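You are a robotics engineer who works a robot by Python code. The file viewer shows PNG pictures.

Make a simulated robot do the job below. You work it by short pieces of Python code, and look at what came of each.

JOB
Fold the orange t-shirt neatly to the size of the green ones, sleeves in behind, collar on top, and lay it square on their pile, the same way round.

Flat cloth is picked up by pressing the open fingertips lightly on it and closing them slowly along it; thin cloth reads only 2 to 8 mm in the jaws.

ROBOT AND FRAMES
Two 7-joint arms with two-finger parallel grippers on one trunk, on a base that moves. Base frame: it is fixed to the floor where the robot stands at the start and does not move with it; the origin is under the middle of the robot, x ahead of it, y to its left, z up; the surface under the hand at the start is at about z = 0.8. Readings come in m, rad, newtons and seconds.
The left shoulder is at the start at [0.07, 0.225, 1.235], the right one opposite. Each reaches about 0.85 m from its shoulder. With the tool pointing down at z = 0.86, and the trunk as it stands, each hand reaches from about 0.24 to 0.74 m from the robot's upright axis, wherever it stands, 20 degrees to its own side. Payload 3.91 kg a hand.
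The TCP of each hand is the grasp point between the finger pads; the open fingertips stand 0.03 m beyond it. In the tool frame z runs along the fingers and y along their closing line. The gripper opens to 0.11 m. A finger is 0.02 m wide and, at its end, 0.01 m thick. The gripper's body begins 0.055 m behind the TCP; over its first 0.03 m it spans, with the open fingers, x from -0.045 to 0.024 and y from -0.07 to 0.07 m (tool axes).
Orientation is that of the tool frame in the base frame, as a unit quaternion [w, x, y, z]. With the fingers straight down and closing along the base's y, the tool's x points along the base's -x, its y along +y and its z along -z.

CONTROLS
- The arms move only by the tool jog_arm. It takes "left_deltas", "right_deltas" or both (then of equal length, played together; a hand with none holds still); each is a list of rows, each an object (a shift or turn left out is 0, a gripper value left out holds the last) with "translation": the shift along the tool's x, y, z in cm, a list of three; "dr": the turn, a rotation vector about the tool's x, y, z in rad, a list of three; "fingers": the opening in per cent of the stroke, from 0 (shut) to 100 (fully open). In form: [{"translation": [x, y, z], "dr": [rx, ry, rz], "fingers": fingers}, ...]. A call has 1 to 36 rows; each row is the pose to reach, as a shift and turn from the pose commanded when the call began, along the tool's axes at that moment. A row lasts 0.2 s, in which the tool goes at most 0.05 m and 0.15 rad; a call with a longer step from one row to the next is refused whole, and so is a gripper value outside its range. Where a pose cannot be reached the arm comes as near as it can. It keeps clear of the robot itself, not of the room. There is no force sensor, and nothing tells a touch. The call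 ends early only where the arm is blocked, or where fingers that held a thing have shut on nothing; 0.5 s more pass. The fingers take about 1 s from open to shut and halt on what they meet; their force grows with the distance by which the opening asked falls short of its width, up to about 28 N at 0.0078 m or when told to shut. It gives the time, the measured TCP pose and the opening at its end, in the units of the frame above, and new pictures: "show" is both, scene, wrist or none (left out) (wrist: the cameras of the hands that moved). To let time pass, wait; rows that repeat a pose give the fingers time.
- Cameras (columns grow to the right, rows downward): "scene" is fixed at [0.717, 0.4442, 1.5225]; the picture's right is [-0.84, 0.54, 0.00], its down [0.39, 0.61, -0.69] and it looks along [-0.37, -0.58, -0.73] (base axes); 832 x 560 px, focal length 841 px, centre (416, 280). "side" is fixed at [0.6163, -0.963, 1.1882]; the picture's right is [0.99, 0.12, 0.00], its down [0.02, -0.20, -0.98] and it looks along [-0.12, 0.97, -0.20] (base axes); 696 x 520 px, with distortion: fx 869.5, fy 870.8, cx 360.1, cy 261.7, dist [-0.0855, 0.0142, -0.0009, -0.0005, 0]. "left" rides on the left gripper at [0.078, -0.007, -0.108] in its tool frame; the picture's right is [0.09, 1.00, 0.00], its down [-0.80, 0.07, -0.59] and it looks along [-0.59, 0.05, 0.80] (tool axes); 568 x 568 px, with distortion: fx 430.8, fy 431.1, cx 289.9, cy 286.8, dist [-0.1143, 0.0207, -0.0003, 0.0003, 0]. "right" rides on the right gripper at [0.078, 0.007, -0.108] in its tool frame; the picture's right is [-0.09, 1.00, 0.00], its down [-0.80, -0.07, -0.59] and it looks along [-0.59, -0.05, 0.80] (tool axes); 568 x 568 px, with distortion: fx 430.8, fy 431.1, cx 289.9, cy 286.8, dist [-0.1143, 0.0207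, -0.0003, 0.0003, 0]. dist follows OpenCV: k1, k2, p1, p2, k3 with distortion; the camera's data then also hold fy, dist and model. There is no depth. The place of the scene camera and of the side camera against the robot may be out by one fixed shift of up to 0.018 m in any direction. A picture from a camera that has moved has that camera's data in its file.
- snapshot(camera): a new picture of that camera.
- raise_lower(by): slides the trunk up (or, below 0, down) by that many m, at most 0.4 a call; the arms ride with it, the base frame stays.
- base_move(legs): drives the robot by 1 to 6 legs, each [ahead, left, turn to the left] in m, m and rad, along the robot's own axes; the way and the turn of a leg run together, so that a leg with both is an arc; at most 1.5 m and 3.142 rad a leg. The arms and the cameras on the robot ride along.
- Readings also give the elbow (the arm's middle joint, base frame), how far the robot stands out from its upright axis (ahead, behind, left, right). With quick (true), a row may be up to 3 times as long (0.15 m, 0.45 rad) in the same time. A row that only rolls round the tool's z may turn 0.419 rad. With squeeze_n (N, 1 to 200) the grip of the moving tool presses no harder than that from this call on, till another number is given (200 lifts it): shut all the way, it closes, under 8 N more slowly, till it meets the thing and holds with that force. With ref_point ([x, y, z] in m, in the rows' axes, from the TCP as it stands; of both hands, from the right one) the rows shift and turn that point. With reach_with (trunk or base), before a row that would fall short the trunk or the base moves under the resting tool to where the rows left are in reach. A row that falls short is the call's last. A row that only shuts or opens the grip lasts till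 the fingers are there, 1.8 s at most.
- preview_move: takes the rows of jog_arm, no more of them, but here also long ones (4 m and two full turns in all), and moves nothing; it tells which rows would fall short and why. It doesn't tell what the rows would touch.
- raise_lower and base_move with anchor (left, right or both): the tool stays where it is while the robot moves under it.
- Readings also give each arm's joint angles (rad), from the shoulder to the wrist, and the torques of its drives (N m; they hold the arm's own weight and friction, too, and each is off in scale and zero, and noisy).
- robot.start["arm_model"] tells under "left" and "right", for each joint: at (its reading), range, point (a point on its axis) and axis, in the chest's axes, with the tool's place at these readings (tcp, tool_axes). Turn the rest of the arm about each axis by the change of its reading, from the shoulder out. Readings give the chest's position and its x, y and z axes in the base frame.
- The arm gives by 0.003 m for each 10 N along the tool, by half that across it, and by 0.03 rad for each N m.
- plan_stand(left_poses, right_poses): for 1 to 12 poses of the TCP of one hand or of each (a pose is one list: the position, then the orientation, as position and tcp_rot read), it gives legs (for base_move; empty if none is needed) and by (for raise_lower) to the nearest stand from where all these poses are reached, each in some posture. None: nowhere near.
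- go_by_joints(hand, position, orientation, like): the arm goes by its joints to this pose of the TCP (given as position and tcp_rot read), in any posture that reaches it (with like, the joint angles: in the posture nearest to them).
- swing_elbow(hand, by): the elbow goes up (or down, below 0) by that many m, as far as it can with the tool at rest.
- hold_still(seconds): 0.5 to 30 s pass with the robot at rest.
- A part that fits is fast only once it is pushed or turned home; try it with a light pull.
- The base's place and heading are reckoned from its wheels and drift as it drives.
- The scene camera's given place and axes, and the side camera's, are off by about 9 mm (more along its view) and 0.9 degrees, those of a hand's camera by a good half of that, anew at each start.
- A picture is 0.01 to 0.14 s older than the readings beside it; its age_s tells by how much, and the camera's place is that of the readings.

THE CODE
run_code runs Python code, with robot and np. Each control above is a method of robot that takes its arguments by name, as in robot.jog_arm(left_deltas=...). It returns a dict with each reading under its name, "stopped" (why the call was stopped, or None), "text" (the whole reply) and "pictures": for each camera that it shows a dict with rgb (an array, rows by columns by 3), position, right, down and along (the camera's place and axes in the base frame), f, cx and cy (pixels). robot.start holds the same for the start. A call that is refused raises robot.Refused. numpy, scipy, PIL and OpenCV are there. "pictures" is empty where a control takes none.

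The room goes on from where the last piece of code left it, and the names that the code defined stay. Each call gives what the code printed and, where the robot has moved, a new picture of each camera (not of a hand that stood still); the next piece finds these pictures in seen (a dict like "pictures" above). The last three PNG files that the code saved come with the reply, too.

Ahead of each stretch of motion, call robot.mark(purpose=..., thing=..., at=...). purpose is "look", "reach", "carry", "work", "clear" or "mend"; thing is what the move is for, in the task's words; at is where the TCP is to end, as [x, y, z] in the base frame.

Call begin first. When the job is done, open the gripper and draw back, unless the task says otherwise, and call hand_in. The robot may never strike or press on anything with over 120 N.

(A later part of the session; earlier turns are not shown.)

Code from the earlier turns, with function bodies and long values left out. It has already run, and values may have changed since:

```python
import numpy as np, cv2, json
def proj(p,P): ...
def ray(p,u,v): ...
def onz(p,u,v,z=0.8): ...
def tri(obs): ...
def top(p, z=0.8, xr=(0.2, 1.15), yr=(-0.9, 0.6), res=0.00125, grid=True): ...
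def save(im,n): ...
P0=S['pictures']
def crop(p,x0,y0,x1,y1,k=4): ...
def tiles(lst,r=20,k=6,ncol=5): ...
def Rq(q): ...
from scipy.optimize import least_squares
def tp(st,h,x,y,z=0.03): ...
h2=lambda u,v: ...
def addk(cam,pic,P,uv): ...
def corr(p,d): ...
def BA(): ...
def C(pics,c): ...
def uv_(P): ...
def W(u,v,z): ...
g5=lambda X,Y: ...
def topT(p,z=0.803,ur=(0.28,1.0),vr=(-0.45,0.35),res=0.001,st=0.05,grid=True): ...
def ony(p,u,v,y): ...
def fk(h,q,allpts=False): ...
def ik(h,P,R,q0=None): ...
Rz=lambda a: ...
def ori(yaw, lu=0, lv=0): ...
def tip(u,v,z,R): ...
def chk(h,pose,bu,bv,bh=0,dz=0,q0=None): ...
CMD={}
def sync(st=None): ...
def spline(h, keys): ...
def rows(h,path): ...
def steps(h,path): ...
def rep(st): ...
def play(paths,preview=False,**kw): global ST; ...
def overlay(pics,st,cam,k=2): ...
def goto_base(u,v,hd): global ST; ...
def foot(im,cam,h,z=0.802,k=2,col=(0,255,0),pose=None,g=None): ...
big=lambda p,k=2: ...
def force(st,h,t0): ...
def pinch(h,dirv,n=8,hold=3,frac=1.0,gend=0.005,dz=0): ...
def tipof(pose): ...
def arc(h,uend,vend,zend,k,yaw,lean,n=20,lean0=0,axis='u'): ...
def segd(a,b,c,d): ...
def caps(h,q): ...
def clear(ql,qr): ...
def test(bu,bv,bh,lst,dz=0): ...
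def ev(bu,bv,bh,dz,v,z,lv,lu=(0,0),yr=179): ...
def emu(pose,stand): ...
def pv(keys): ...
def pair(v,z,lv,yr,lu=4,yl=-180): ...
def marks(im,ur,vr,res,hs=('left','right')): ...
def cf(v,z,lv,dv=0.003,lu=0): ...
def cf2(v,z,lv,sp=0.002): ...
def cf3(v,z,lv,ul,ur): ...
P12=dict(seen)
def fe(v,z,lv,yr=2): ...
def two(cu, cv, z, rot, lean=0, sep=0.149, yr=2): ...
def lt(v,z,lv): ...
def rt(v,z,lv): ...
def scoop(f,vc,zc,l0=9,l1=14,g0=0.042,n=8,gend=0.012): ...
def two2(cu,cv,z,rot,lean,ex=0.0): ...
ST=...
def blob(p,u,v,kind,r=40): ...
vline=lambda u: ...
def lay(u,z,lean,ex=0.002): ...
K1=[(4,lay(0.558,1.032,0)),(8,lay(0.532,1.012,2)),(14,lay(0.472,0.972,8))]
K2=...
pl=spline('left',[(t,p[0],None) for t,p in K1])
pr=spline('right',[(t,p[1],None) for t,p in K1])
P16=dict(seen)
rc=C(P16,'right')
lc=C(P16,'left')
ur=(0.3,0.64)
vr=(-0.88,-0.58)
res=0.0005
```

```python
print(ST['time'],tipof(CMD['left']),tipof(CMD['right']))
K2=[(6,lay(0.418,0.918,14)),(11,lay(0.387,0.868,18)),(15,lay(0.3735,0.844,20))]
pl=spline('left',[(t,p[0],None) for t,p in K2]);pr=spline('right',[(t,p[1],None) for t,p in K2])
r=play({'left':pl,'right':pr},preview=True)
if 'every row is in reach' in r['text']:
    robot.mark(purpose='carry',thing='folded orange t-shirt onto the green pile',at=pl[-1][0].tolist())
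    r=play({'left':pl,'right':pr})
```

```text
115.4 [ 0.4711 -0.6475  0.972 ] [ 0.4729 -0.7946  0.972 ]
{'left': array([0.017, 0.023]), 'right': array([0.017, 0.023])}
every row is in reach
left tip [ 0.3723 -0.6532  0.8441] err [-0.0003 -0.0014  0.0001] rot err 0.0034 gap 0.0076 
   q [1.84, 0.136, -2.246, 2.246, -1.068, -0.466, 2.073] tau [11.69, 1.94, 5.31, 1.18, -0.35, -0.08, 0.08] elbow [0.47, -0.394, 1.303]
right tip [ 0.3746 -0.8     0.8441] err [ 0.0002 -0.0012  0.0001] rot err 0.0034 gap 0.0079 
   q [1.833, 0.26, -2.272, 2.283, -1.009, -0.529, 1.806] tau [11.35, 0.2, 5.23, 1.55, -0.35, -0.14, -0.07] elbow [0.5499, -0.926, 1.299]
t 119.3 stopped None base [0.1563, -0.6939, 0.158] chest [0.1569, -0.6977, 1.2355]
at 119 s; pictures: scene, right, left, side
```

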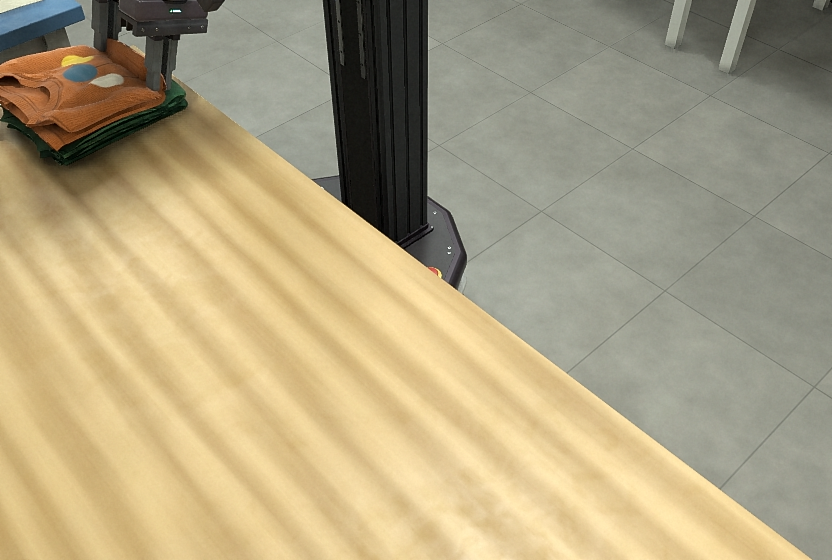

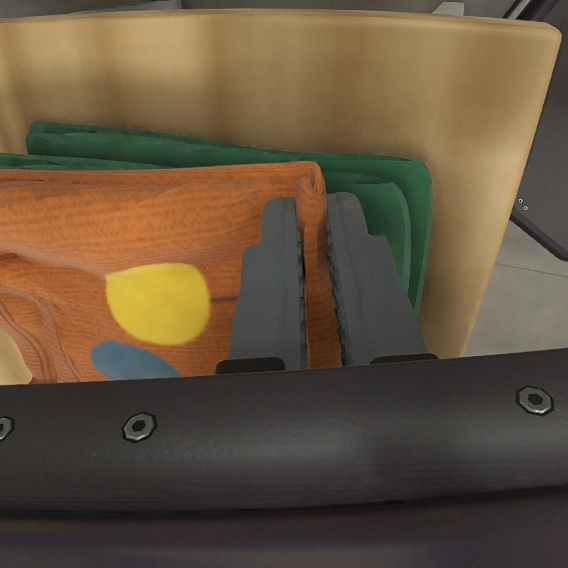

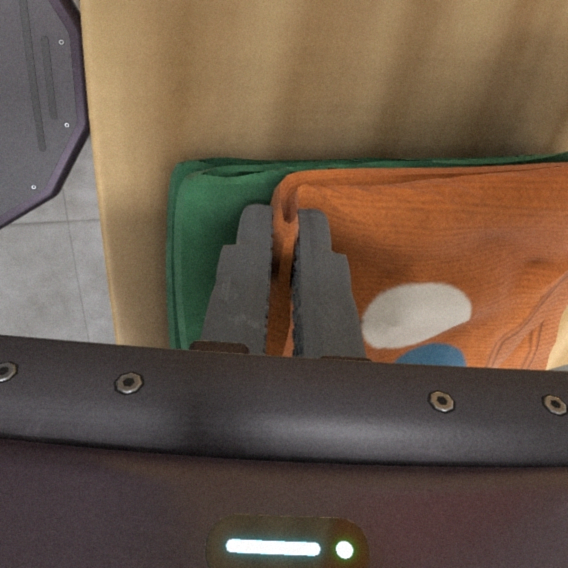

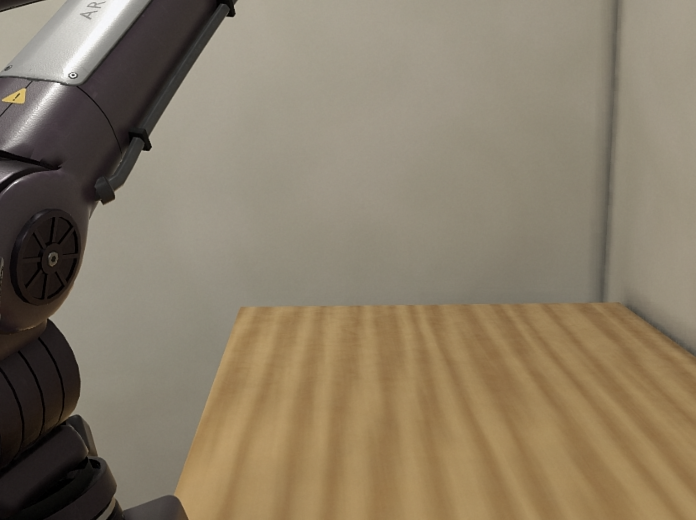

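```python
P17=dict(seen);S17=ST
rc=C(P17,'right');lc=C(P17,'left');sc17=C(P17,'scene')
save(crop(P17['scene'],0,10,220,190,5),'a.png')
ur=(0.3,0.62);vr=(-0.88,-0.58);res=0.0005
save(np.hstack([topT(c,0.838,ur,vr,res,st=0.02) for c in(lc,rc)]),'c.png')
print('orange left',[uv_(onz(lc,*p,0.838))[:2] for p in((300,171),(430,167),(560,163))],'green',[uv_(onz(lc,*p,0.828))[:2] for p in((250,171),(430,161),(560,155))])
print('orange right',[uv_(onz(rc,*p,0.838))[:2] for p in((310,162),(160,167),(5,168))],'green top',[uv_(onz(rc,*p,0.828))[:2] for p in((380,183),(160,163),(5,154))])
```

```text
orange left [array([ 0.3785, -0.6336]), array([ 0.4341, -0.6318]), array([ 0.5101, -0.6282])] green [array([ 0.3635, -0.6375]), array([ 0.4417, -0.633 ]), array([ 0.5217, -0.6276])]
orange right [array([ 0.3778, -0.8174]), array([ 0.436 , -0.8092]), array([ 0.5246, -0.8005])] green top [array([ 0.3564, -0.8091]), array([ 0.4434, -0.8062]), array([ 0.5354, -0.8027])]
at 119 s; pictures: a.png, c.png
```

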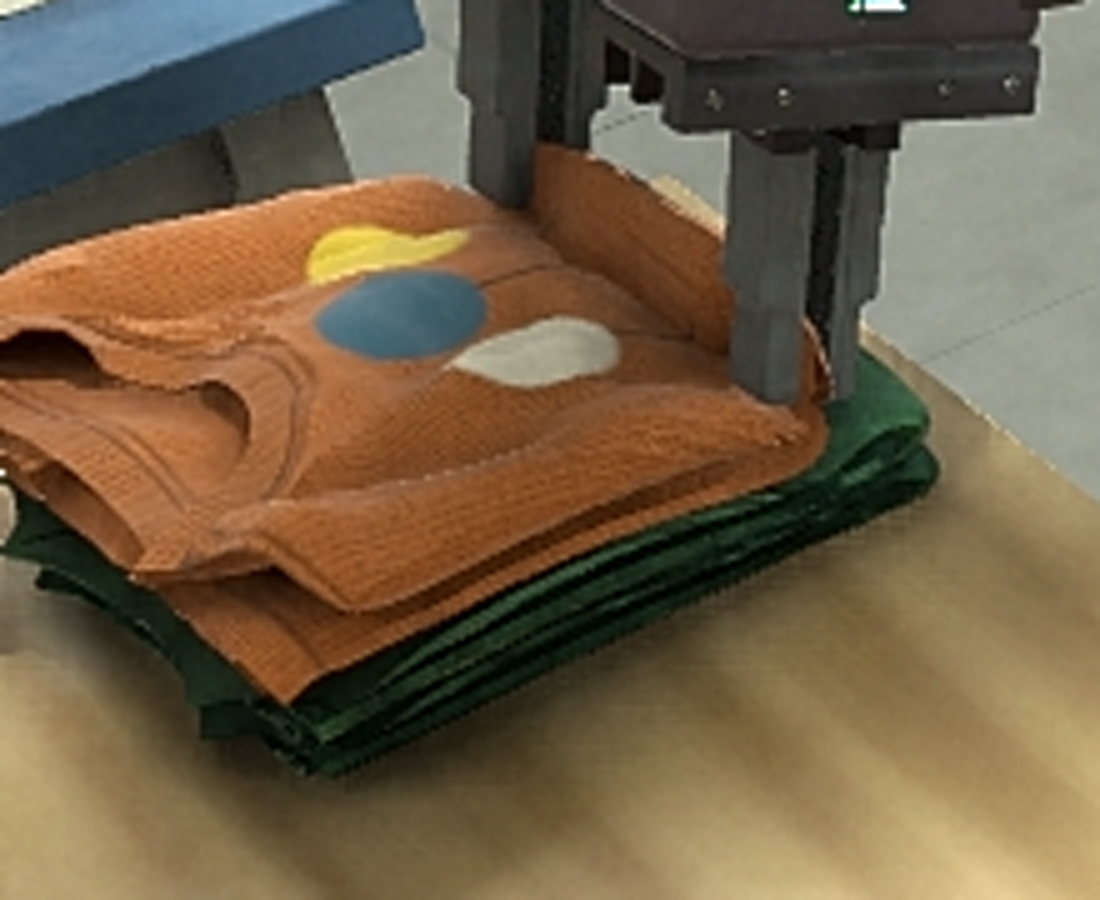

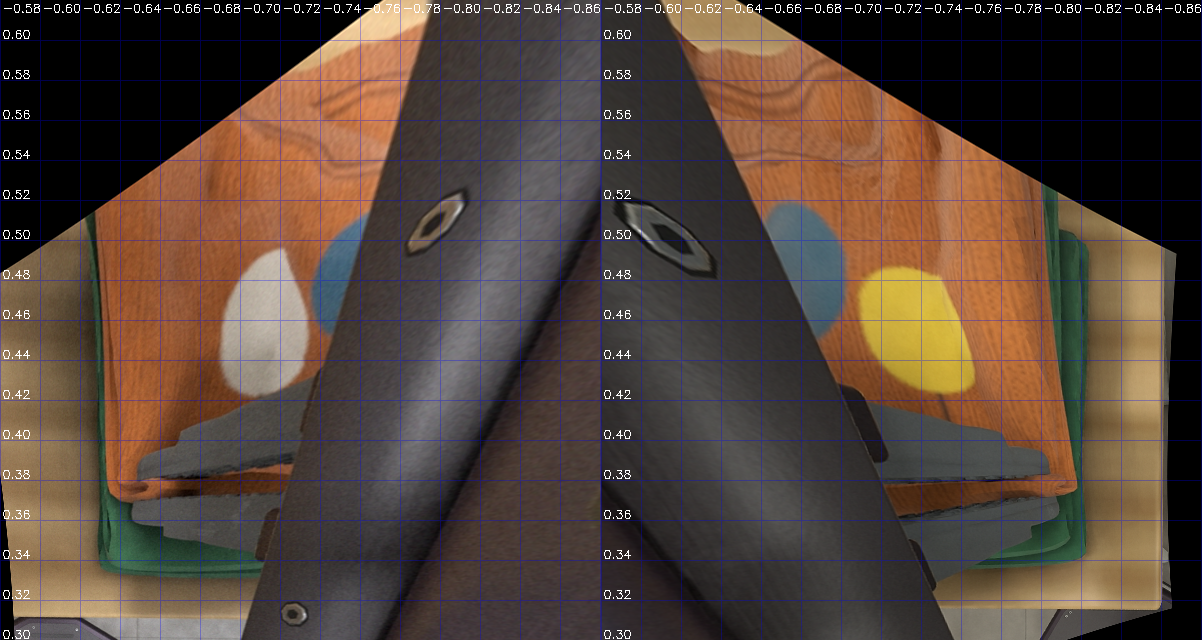

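```python
K=[(5,lay(0.356,0.849,6),0.044),(11,lay(0.312,0.853,0),0.044),(15,lay(0.315,0.90,0,0.008),0.044),(20,lay(0.37,0.97,0,0.02),0.044)]
pl=spline('left',[(t,p[0],g) for t,p,g in K]);pr=spline('right',[(t,p[1],g) for t,p,g in K])
r=play({'left':pl,'right':pr},preview=True)
if 'every row is in reach' in r['text']:
    robot.mark(purpose='clear',thing='folded orange t-shirt on the green pile',at=pl[-1][0].tolist())
    r=play({'left':pl,'right':pr})
```

```text
{'left': array([0.024, 0.066]), 'right': array([0.024, 0.066])}
every row is in reach
left tip [ 0.368  -0.635   0.9705] err [-0.001  -0.001   0.0005] rot err 0.002 gap 0.0443 
   q [2.135, 0.499, -2.009, 2.283, -1.138, 0.271, 1.796] tau [11.0, 0.34, 6.4, -1.81, -0.01, -0.02, 0.05] elbow [0.398, -0.302, 1.373]
right tip [ 0.3709 -0.8177  0.9692] err [-0.0004 -0.0008 -0.0008] rot err 0.0064 gap 0.0439 
   q [2.142, 0.543, -2.035, 2.288, -1.141, 0.26, 1.593] tau [10.61, -0.7, 6.58, -2.18, -0.08, -0.1, -0.09] elbow [0.505, -1.011, 1.371]
t 124.4 stopped None base [0.1563, -0.6939, 0.158] chest [0.1567, -0.6977, 1.235]
at 124 s; pictures: scene, right, left, side
```

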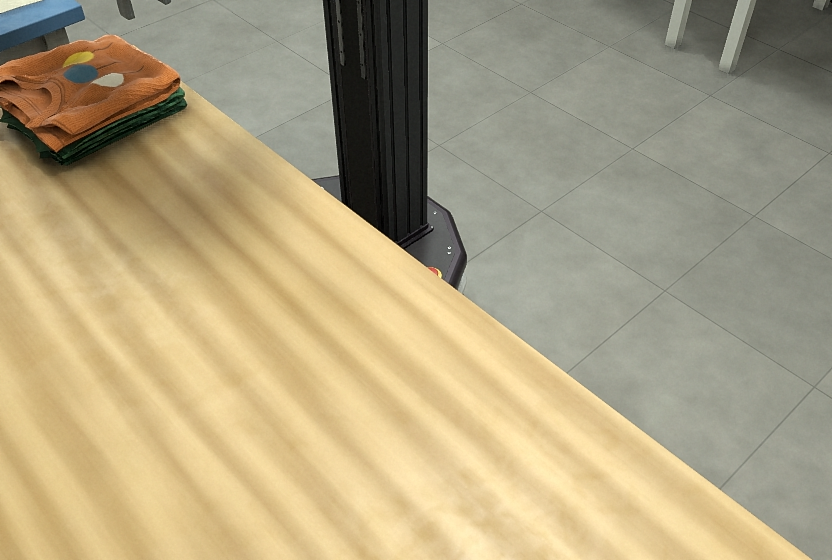

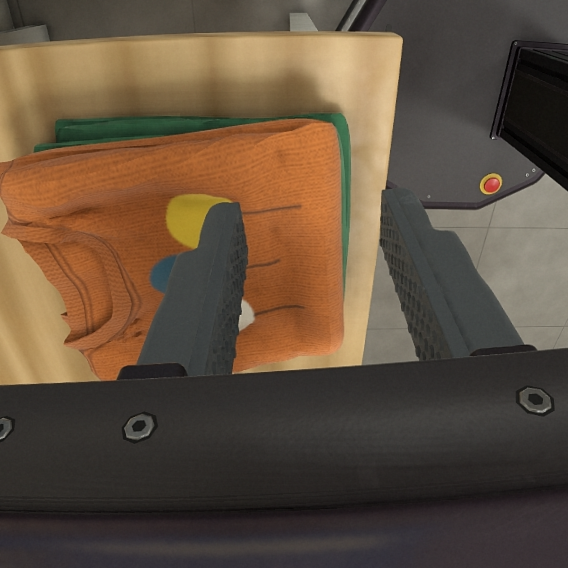

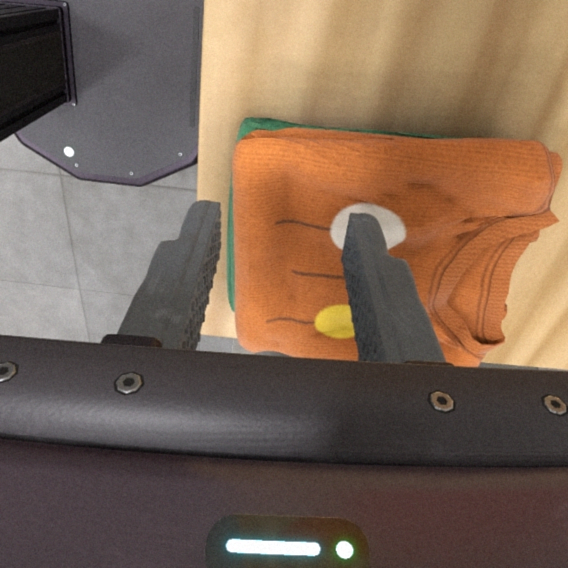

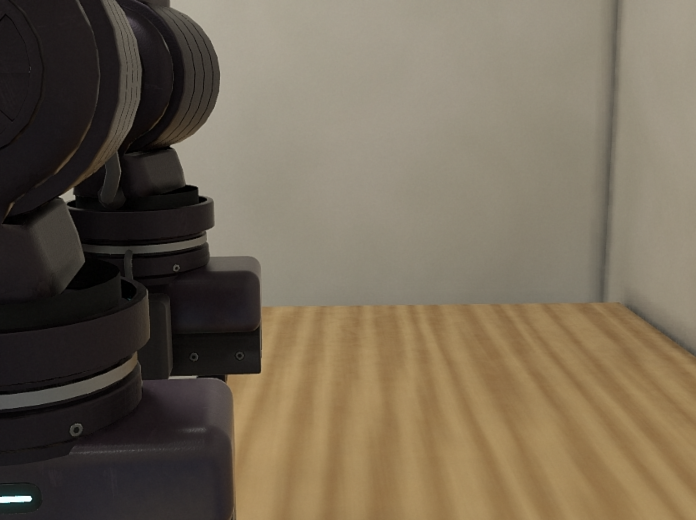

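```python
P18=dict(seen);S18=ST
rc=C(P18,'right');lc=C(P18,'left');sc18=C(P18,'scene')
save(crop(P18['scene'],0,10,220,190,5),'a.png')
save(np.hstack([crop(P18['left'],210,100,568,380,2),crop(P18['right'],0,100,358,380,2)]),'b.png')
for nm,a_,b_ in[('stem y',(301,206),(267,321)),('stem b',(279,261),(293,273)),('stem w',(305,308),(277,223)),('colL',(64,343),(558,220)),('colR',(2,232),(503,342)),('neck',(141,302),(431,295))]:
    X,e=tri([(rc,*a_),(lc,*b_)]);print(nm,uv_(X),np.round(e,4))
# plane sweep stereo for a height map
ur=(0.31,0.60);vr=(-0.85,-0.60);res=0.001
zs=np.arange(0.825,0.90,0.002);cost=[]
def feat(im):
    g=im.astype('f4');g=g.sum(-1);g=np.log(g+10);return cv2.GaussianBlur(g,(0,0),1.2)-cv2.GaussianBlur(g,(0,0),6)
for z in zs:
    A=feat(topT(lc,z,ur,vr,res,grid=False));B=feat(topT(rc,z,ur,vr,res,grid=False));bl=lambda x:cv2.GaussianBlur(x,(0,0),7)
    cost.append(bl(A*B)/np.sqrt(bl(A*A)*bl(B*B)+1e-9))
cost=np.array(cost);Hm=zs[cost.argmax(0)];Q=cost.max(0)
print('rows u 0.58..0.33, cols v -0.62..-0.82 (mm above 0.832)')
for i in range(20,280,20): print('%.2f'%(ur[1]-i*res),' '.join(('%3d'%((Hm[i,j]-0.832)*1000) if Q[i,j]>0.6 else '  .') for j in range(20,230,15)))
save(np.hstack([topT(c,0.855,(0.3,0.62),(-0.88,-0.58),0.0005,st=0.02) for c in(lc,rc)]),'c.png')
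```

```text
stem y [ 0.3723 -0.772   0.8644] [0.0008 0.0008]
stem b [ 0.3862 -0.7301  0.859 ] [0.0009 0.0009]
stem w [ 0.3697 -0.6916  0.8607] [0.0001 0.0001]
colL [ 0.5528 -0.6614  0.8645] [0.0014 0.0014]
colR [ 0.5555 -0.7636  0.8732] [0.0018 0.0018]
neck [ 0.4746 -0.7172  0.8854] [0.0002 0.0002]
rows u 0.58..0.33, cols v -0.62..-0.82 (mm above 0.832)
0.58   .   .   .   .   .   .   .   .   .   .   .   .   .   .
0.56   .   .   .   .   .   .   .   .   .   .   .   .   .   .
0.54   .   .   .   .   .   .   .  43   .   .   .   .   .   .
0.52   .   .   .   .  35   .   .  41   .   .   .   .   .   .
0.50   .   .   .   .  31  31   .   .   .   .   .   .   .  21
0.48  17  17   .   .   .   .   .   .   .   .   .   .  25  25
0.46   .   .   .   .   .   .   .   .   .   .   .   .   .   .
0.44  31   .   .   .   .   .   .   .   .   .   .   .   .  25
0.42  31  31  59   .   .  33  33   .   .   .   .   .   .  23
0.40  31  33   .  29  27  31   .   .   .   .   .   .  27   .
0.38  31   .  35  29  27  25   .   .  27   .  31   .  25  21
0.36   .   .  35  33   .   .   .   .   .   .   .   .   .  23
0.34   .   .   .   .   .   .   .   .   .  43   .   .   .  -3
at 124 s; pictures: a.png, b.png, c.png
```

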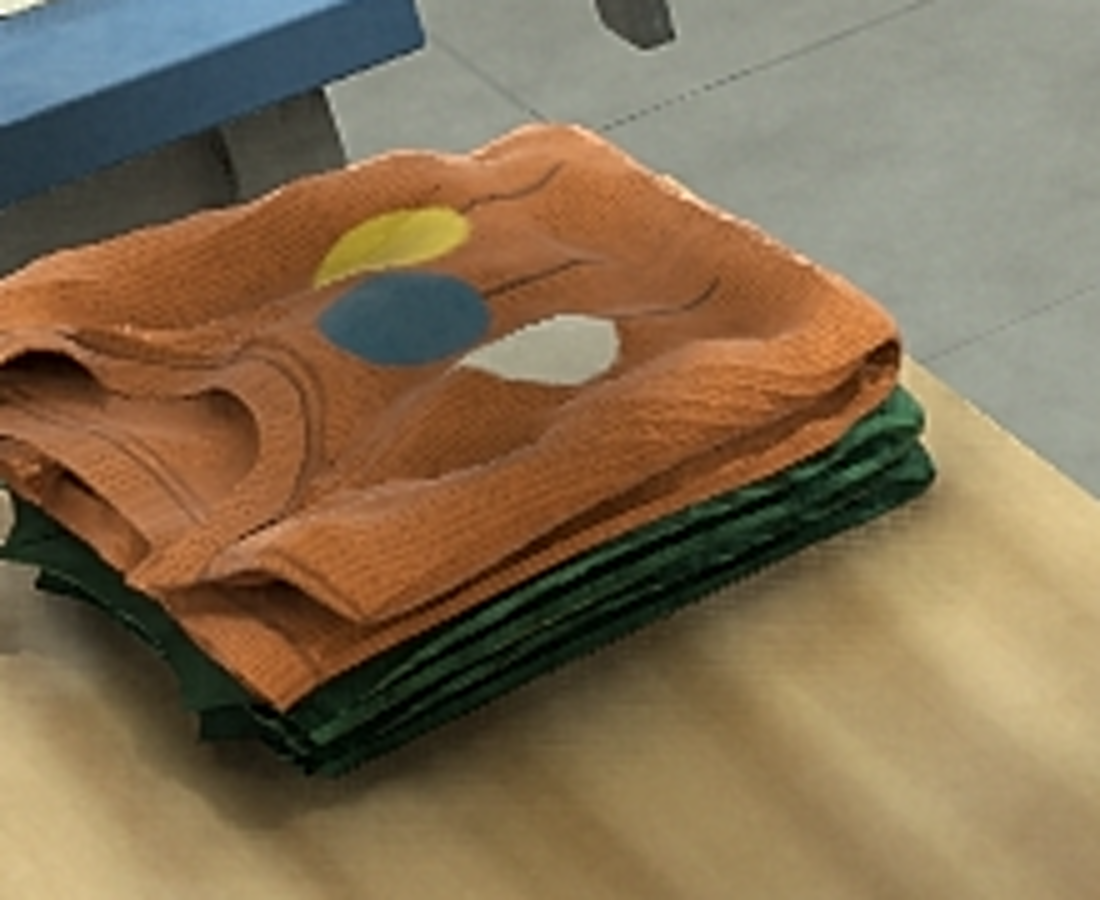

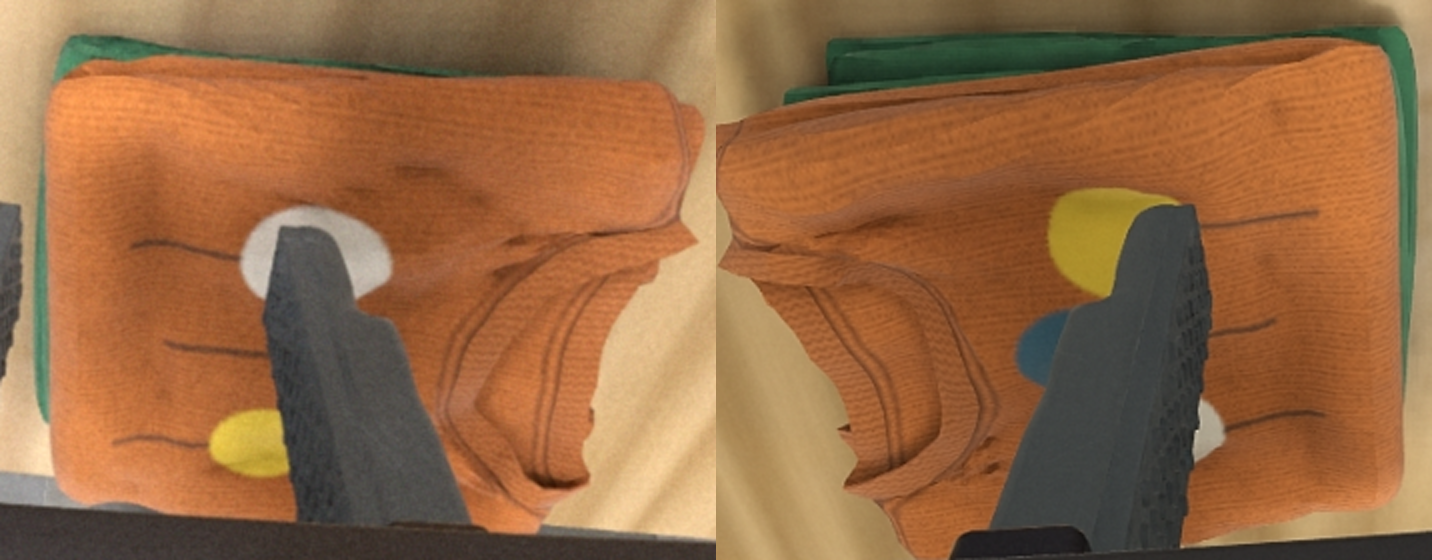

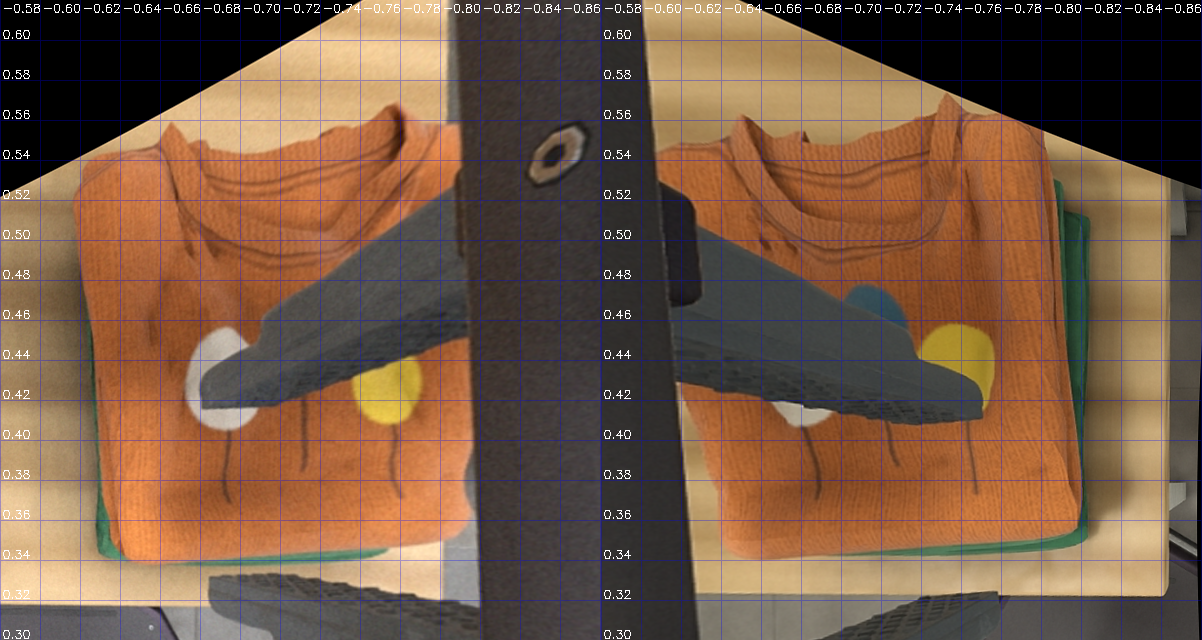

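```python
s5=lambda X,Y:((X+.5)/5-.5,10+(Y+.5)/5-.5)
# drift of the base: shift the scene camera so that the stem ends agree
ptsH={'sy':(W(0.3723,-0.772,0.8644),s5(559,166)),'sb':(W(0.3862,-0.7301,0.859),s5(586,261)),'sw':(W(0.3697,-0.6916,0.8607),s5(719,280)),'colL':(W(0.5528,-0.6614,0.8645),s5(128,578))}
def shifted(d): q=dict(sc18);q['position']=sc18['position']+np.array([d[0],d[1],0]);return q
s=least_squares(lambda d:np.concatenate([proj(shifted(d),P)[0]-np.array(uv) for P,uv in ptsH.values()]),[0,0]);print(s.x,s.fun.round(1))
scD=shifted(s.x)
b2=lambda X,Y:((X+.5)/2-.5+210,(Y+.5)/2-.5+100); b3=lambda X,Y:((X-716+.5)/2-.5,(Y+.5)/2-.5+100)
for nm,o in[('neck inner',[(scD,*s5(250,405)),(lc,*b2(477,400)),(rc,*b3(940,405))]),
            ('neck outer',[(scD,*s5(318,385)),(lc,*b2(441,390)),(rc,*b3(998,405))]),
            ('blue top',[(scD,*s5(318,325)),(rc,*b3(1016,355))]),
            ('yellow top',[(scD,*s5(316,280)),(rc,*b3(1048,225))]),
            ('white top',[(scD,*s5(458,366)),(lc,*b2(393,265))]),
            ('white bottom',[(scD,*s5(620,318)),(lc,*b2(240,258)),(rc,*b3(1225,428))]),
            ('shoulderL',[(scD,*s5(362,617)),(lc,*b2(662,85))]),
            ('hemL',[(scD,*s5(287,712)),(lc,*b2(700,108))])]:
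    X,e=tri(o);print(nm,uv_(X),np.round(e,4))
# the same on the table, before the carry
print('on table: neck',uv_(tri([(C(P12,'scene'),50+330/3,300+268/3),(C(P12,'side'),380+535/5,370+352/5)])[0]))
```

```text
[-0.005   0.0182] [-0.9 -0.1  0.6 -1.  -2.3  0.5  2.4  0.9]
neck inner [ 0.4948 -0.7161  0.8757] [0.0088 0.0093 0.0057]
neck outer [ 0.4778 -0.7136  0.875 ] [0.0087 0.0089 0.0038]
blue top [ 0.4683 -0.7275  0.8734] [0.0014 0.0014]
yellow top [ 0.4527 -0.7676  0.8626] [0.0019 0.0019]
white top [ 0.4493 -0.6799  0.8744] [0.0002 0.0002]
white bottom [ 0.4027 -0.6884  0.8643] [0.0037 0.001  0.003 ]
shoulderL [ 0.5168 -0.6148  0.8609] [0.0011 0.0011]
hemL [ 0.5431 -0.6223  0.8414] [0.0036 0.0036]
on table: neck [ 0.6326 -0.2235  0.8266]
at 124 s; pictures: none, as the robot has not moved
```

```python
print(ST['time'],tipof(CMD['left']),tipof(CMD['right']))
def pat(u,z,half_=0.036,lean=15):
    vc=vline(u)+0.003
    return tip(u,vc+half_,z,ori(-87.5,0,lean)),tip(u,vc-half_,z,ori(92.5,0,-lean))
K=[(8,pat(0.485,0.905),0.044),(14,pat(0.49,0.853),0.044),(16,pat(0.49,0.852),0.044)]
pl=spline('left',[(t,p[0],g) for t,p,g in K]);pr=spline('right',[(t,p[1],g) for t,p,g in K])
r=play({'left':pl,'right':pr},preview=True)
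if 'every row is in reach' in r['text']:
    robot.mark(purpose='work',thing='folded orange t-shirt, pat flat',at=pl[-1][0].tolist())
    r=play({'left':pl,'right':pr})
    Pp=robot.snapshot(camera='scene')['pictures']['scene']
    K=[(5,pat(0.485,0.905),0.044),(12,pat(0.43,0.99,0.095,0),0.08)]
    pl=spline('left',[(t,p[0],g) for t,p,g in K]);pr=spline('right',[(t,p[1],g) for t,p,g in K])
    robot.mark(purpose='clear',thing='folded orange t-shirt on the green pile',at=pl[-1][0].tolist())
    r=play({'left':pl,'right':pr})
    save(crop(Pp,0,10,220,190,4),'a.png')
```

```text
124.4 [ 0.3689 -0.634   0.97  ] [ 0.3711 -0.817   0.97  ]
{'left': array([0.025, 0.048]), 'right': array([0.025, 0.048])}
every row is in reach
left tip [ 0.4896 -0.6824  0.8523] err [-0.0004 -0.0013  0.0003] rot err 0.0048 gap 0.0443 
   q [1.792, 0.436, -2.189, 1.772, -0.768, 0.157, 1.388] tau [15.15, 0.52, 7.41, -0.69, 0.42, -0.09, 0.07] elbow [0.44, -0.311, 1.285]
right tip [ 0.4899 -0.7531  0.8514] err [-0.0002  0.0002 -0.0006] rot err 0.0025 gap 0.0439 
   q [1.778, 0.415, -2.173, 1.749, -0.777, 0.162, 1.274] tau [14.68, 0.02, 7.66, -0.58, 0.26, 0.0, -0.07] elbow [0.547, -0.971, 1.282]
t 128.0 stopped None base [0.1563, -0.6939, 0.158] chest [0.1577, -0.6974, 1.2351]
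left tip [ 0.4298 -0.6253  0.9902] err [-0.0002 -0.0004  0.0002] rot err 0.004 gap 0.0803 
   q [2.182, 0.501, -2.066, 2.093, -1.148, 0.365, 1.6] tau [12.15, 0.13, 6.88, -2.89, -0.02, 0.07, 0.01] elbow [0.391, -0.302, 1.383]
right tip [ 0.4302 -0.8149  0.9897] err [ 0.0001  0.     -0.0003] rot err 0.004 gap 0.0799 
   q [2.176, 0.49, -2.066, 2.077, -1.152, 0.367, 1.473] tau [11.97, 0.6, 6.91, -2.47, -0.1, -0.15, -0.09] elbow [0.503, -0.998, 1.382]
t 131.3 stopped None base [0.1563, -0.6939, 0.158] chest [0.1569, -0.6972, 1.2341]
at 131 s; pictures: scene, right, left, side, a.png
```

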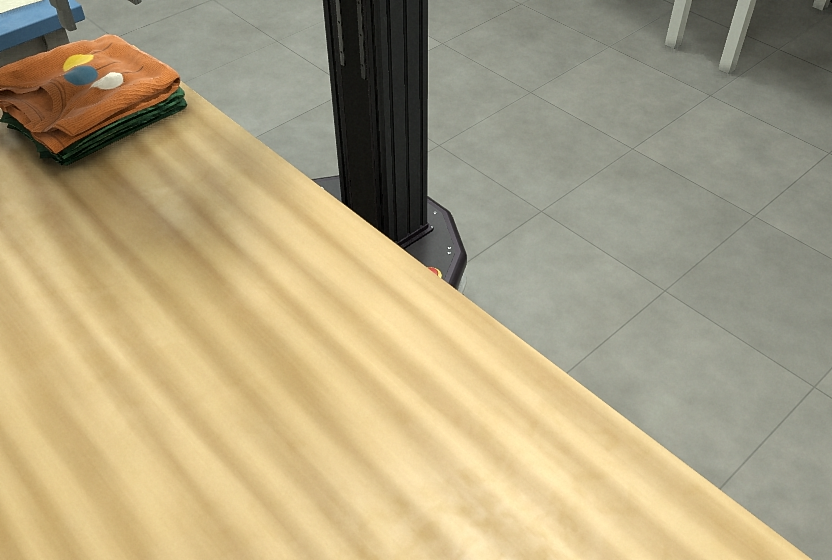

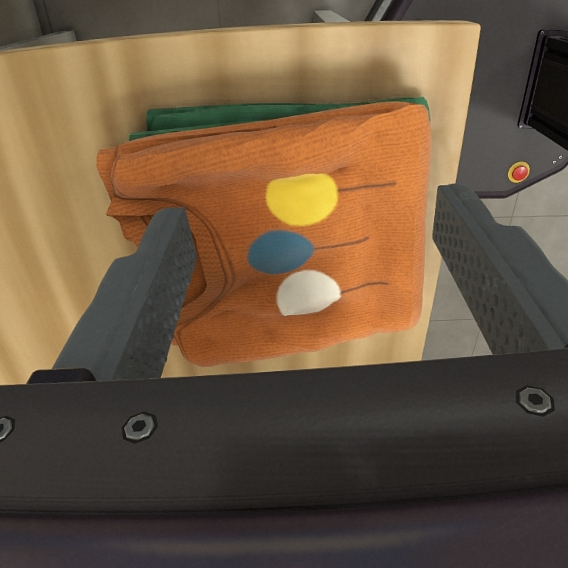

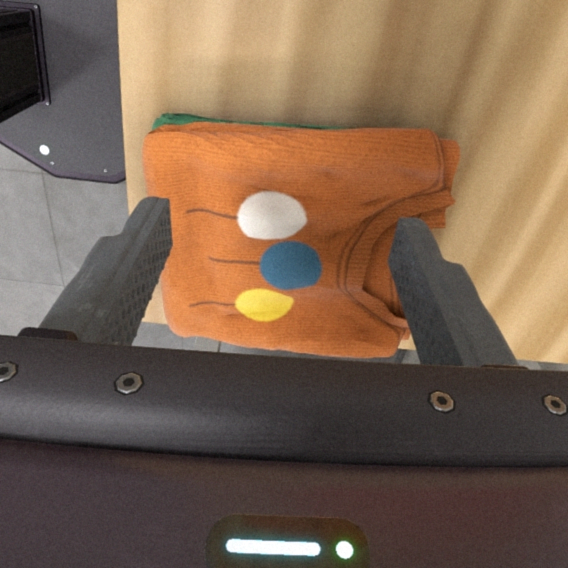

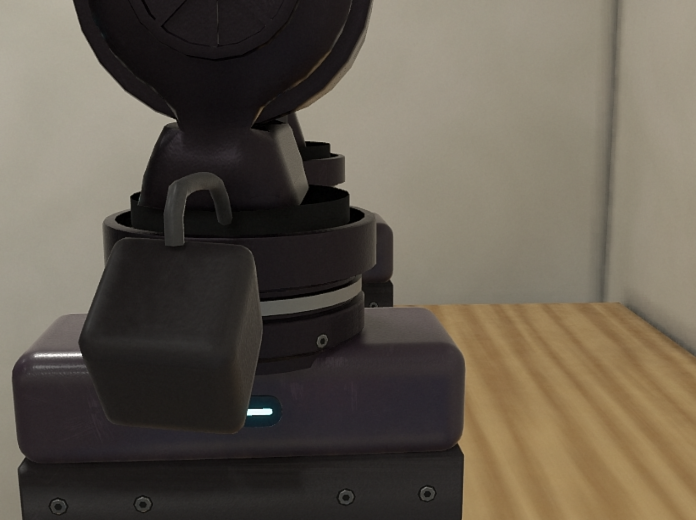

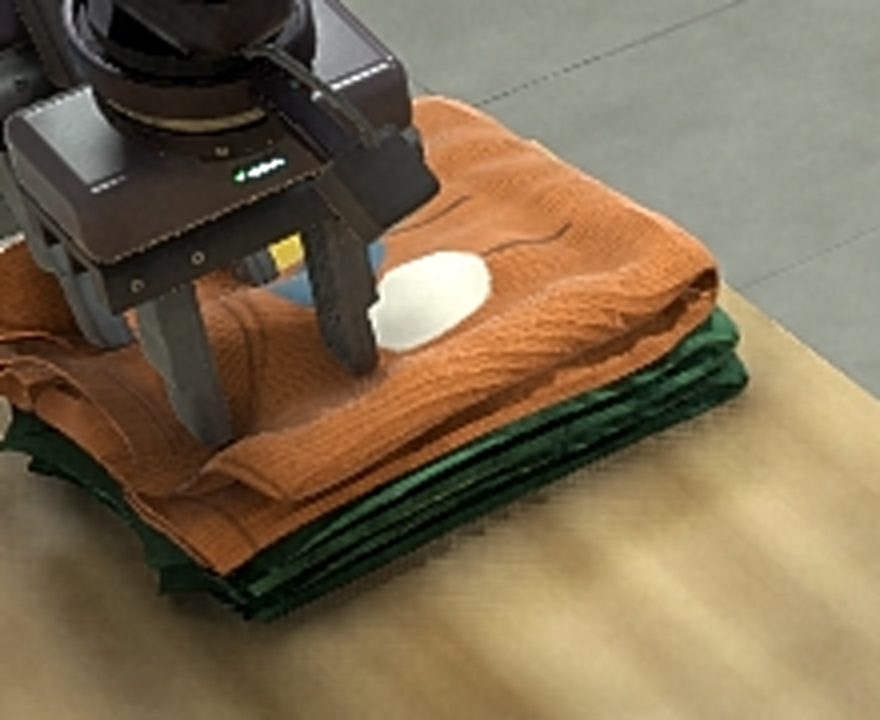

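```python
print(ST['time'],tipof(CMD['left']),tipof(CMD['right']))
P19=dict(seen);S19=ST
rc=C(P19,'right');lc=C(P19,'left')
save(np.hstack([crop(P0['scene'],0,10,220,190,4),crop(P19['scene'],0,10,220,190,4)]),'a.png')
for k,a_,b_ in[('y',(302,199),(264,304)),('w',(308,293),(271,215)),('b',(281,252),(291,265))]:
    X,e=tri([(rc,*blob(P19['right'],*a_,k)),(lc,*blob(P19['left'],*b_,k))]);print(k,uv_(X),np.round(e,4))
ur=(0.31,0.60);vr=(-0.85,-0.60);res=0.001;cost=[]
for z in zs:
    A=feat(topT(lc,z,ur,vr,res,grid=False));B=feat(topT(rc,z,ur,vr,res,grid=False));bl=lambda x:cv2.GaussianBlur(x,(0,0),7)
    cost.append(bl(A*B)/np.sqrt(bl(A*A)*bl(B*B)+1e-9))
cost=np.array(cost);Hm=zs[cost.argmax(0)];Q=cost.max(0)
for i in range(40,280,20): print('%.2f'%(ur[1]-i*res),' '.join(('%3d'%((Hm[i,j]-0.832)*1000) if Q[i,j]>0.6 else '  .') for j in range(20,230,15)))
ur=(0.3,0.62);vr=(-0.88,-0.58);res=0.0005
outl=np.array([(0.3455,-0.643),(0.531,-0.624),(0.562,-0.655),(0.567,-0.757),(0.543,-0.804),(0.352,-0.813),(0.338,-0.73)])
ims=[]
for c in(lc,rc):
    im=topT(c,0.848,ur,vr,res,st=0.02)
    cv2.polylines(im,[np.int32(np.stack([(vr[1]-outl[:,1])/res,(ur[1]-outl[:,0])/res],1))],True,(0,255,0),1);ims.append(im)
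save(np.hstack(ims),'b.png')
save(np.hstack([crop(P19['left'],130,100,480,370,2),crop(P19['right'],90,100,440,370,2)]),'c.png')
```

```text
131.3 [ 0.43   -0.6249  0.99  ] [ 0.43   -0.8149  0.99  ]
y [ 0.431  -0.7641  0.8625] [0.0015 0.0015]
w [ 0.4239 -0.6888  0.8591] [0.0025 0.0025]
b [ 0.448  -0.7252  0.8623] [0.0017 0.0017]
0.56   .   .   .   .   .   .   .   .   .   .   .   .   .   .
0.54   .   .   .   .   .   .   .   .   .   .   .   .   .   .
0.52   .   .  23  23   .   .   .   .   .   .   .   .   .  35
0.50   .   .   .   .  25  25   .   .   .   .  27   .   .  35
0.48  41   .   .   .   .  29   .   .   .   .   .   .  37  35
0.46  43  43   .   .   .  27  27  35   .   .   .   .  35  35
0.44  45  -7  -7   .   .  27  27  27  35  35   .   .  35  35
0.42  45  -7   .  29  27  31   .  29  33  31  29  31  33  33
0.40  45  49   .  27  27   .  33  29  29  29  29  29   .   .
0.38  45   .   .   .  25  25   .   .   .   .  29   .  37   .
0.36   .   .   .   .   .   .   .   .   .  33  25   .   .   .
0.34   .   .   .   .   .   .   .   .   .   .   .  31  17   3
at 131 s; pictures: a.png, b.png, c.png
```

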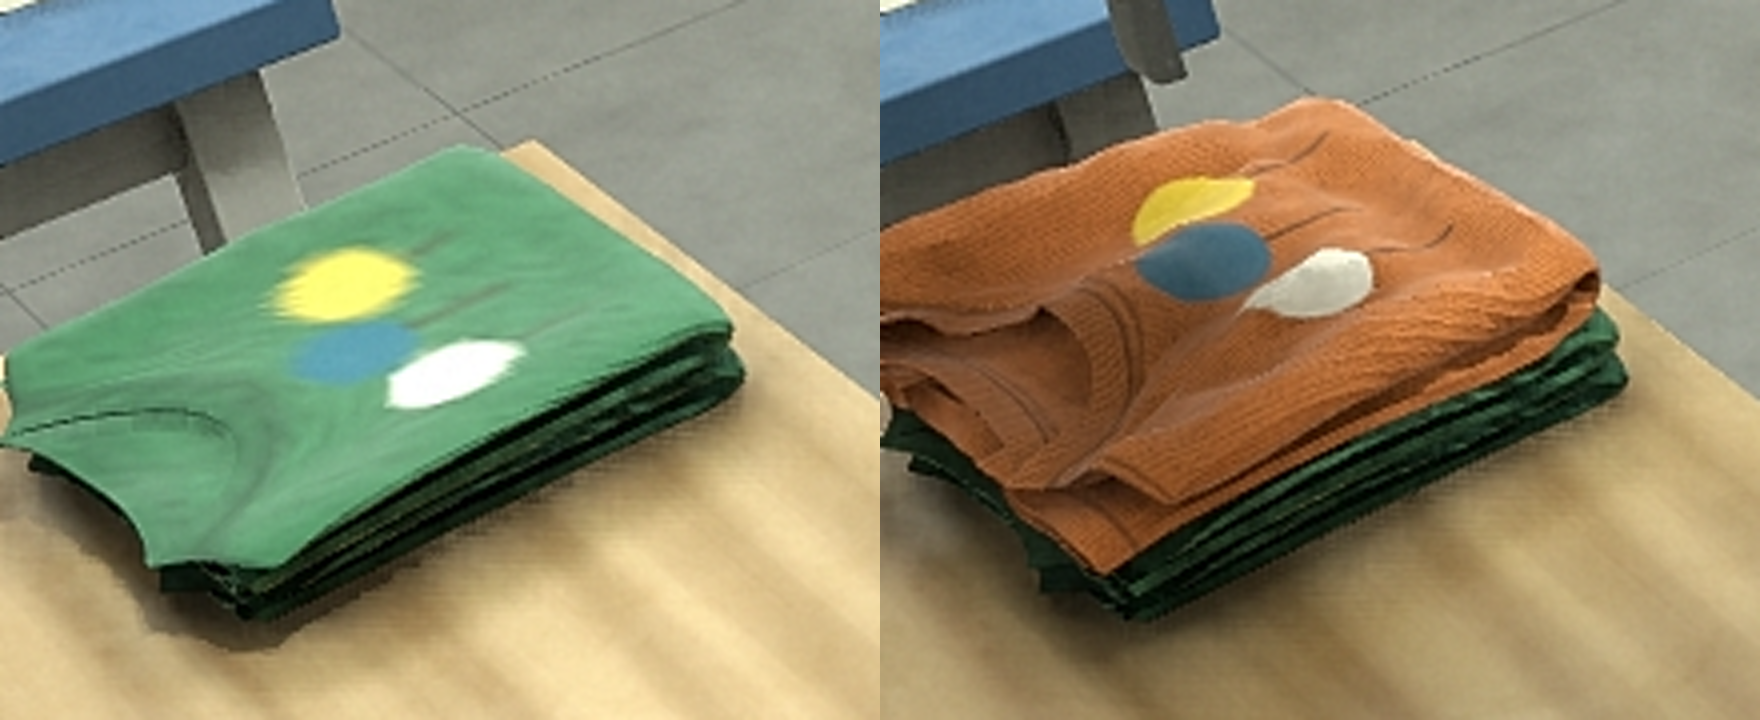

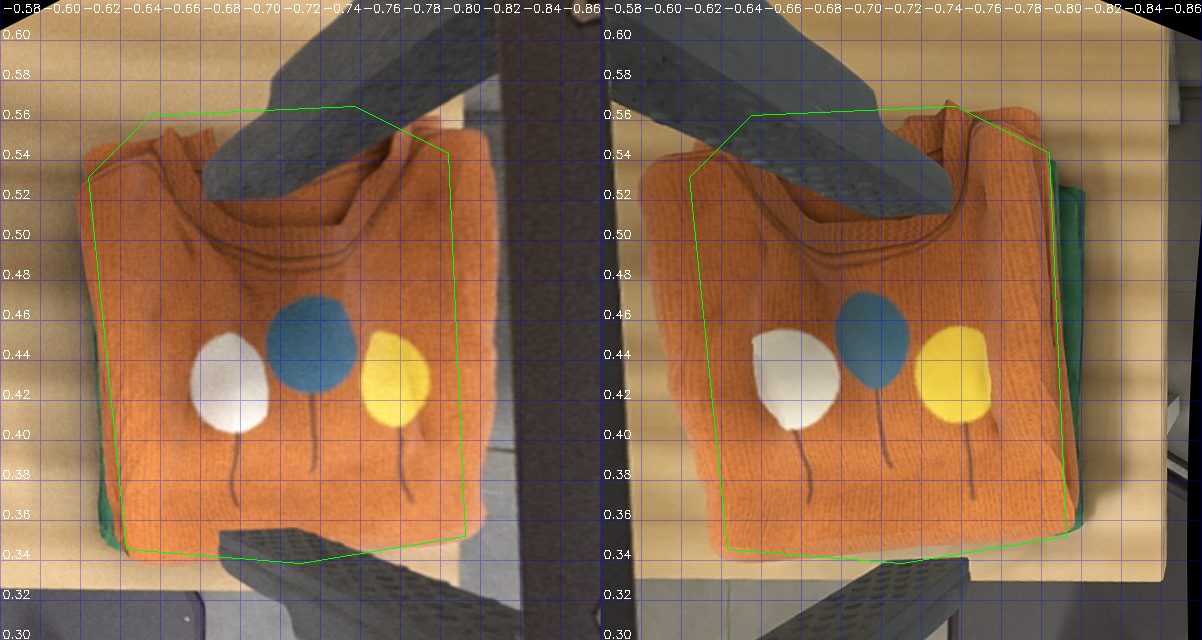

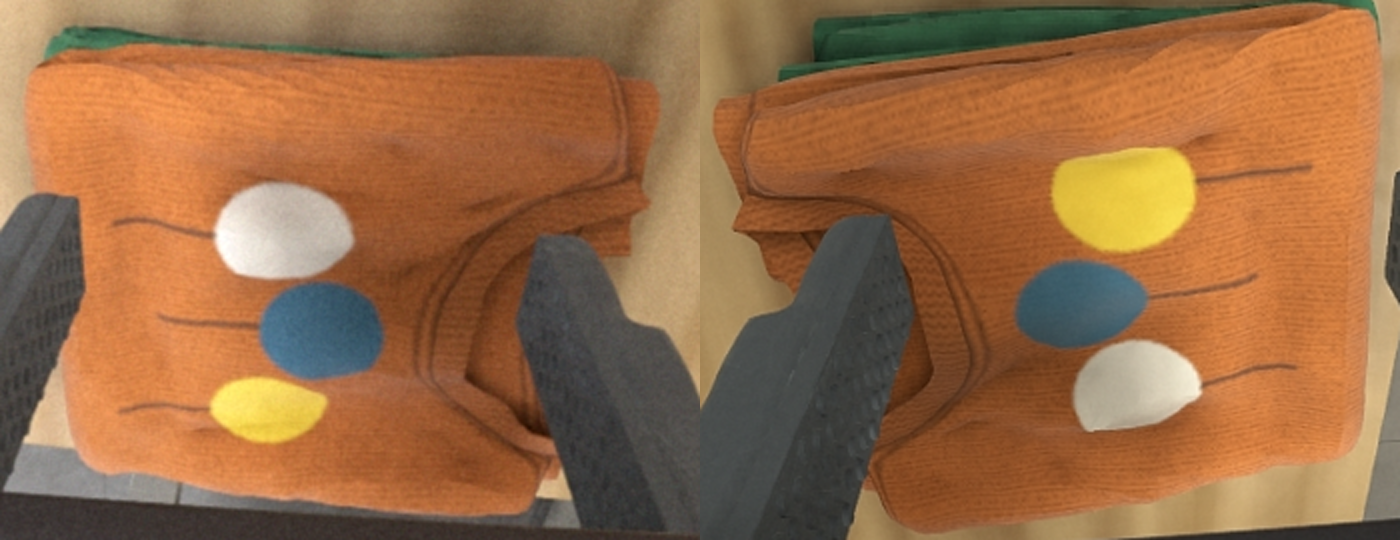

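```python
L,Rr=pat(0.385,1.07,0.15,0)
pl=spline('left',[(6,L,0.11)]);pr=spline('right',[(6,Rr,0.11)])
r=play({'left':pl,'right':pr},preview=True)
if 'every row is in reach' in r['text']:
    robot.mark(purpose='clear',thing='folded orange t-shirt on the green pile',at=pl[-1][0].tolist())
    r=play({'left':pl,'right':pr})
```

```text
{'left': array([0.026, 0.   ]), 'right': array([0.026, 0.   ])}
every row is in reach
left tip [ 0.3852 -0.5733  1.0698] err [ 0.0002 -0.0015 -0.0002] rot err 0.0026 gap 0.1102 
   q [2.489, 0.721, -2.061, 2.295, -1.243, 0.595, 1.567] tau [10.14, -1.54, 6.18, -3.65, -0.11, 0.08, 0.11] elbow [0.307, -0.259, 1.417]
right tip [ 0.385  -0.8728  1.0688] err [-0.     -0.0011 -0.0012] rot err 0.0053 gap 0.1102 
   q [2.477, 0.737, -2.065, 2.285, -1.262, 0.581, 1.415] tau [9.94, -1.92, 6.65, -3.72, -0.18, 0.0, -0.04] elbow [0.436, -1.072, 1.413]
t 133.1 stopped None base [0.1563, -0.6939, 0.158] chest [0.1568, -0.6977, 1.2346]
at 133 s; pictures: scene, right, left, side
```

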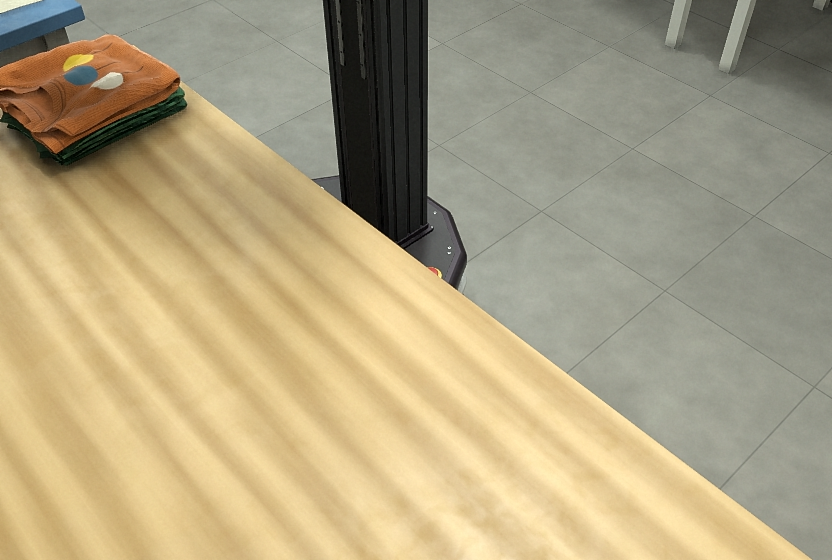

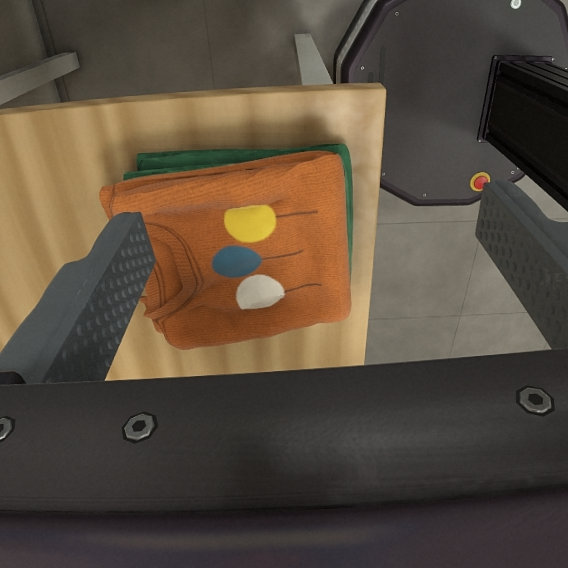

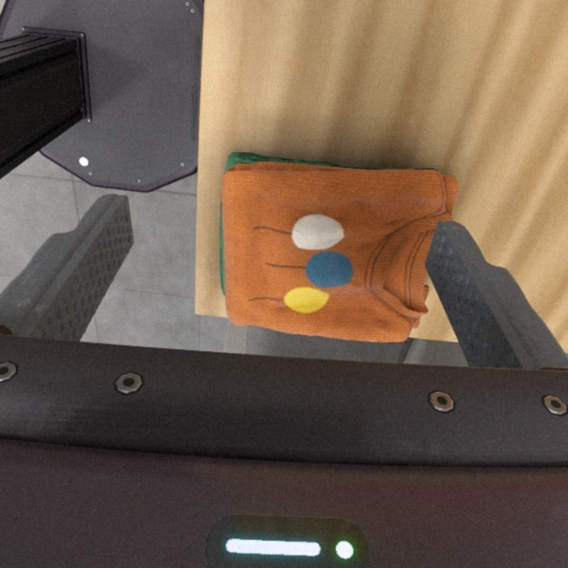

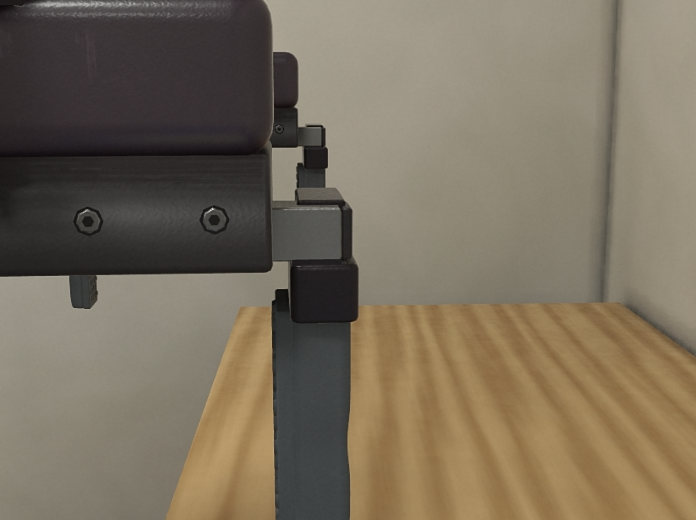

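Request:
hand_in()

```text
Handed in.
```

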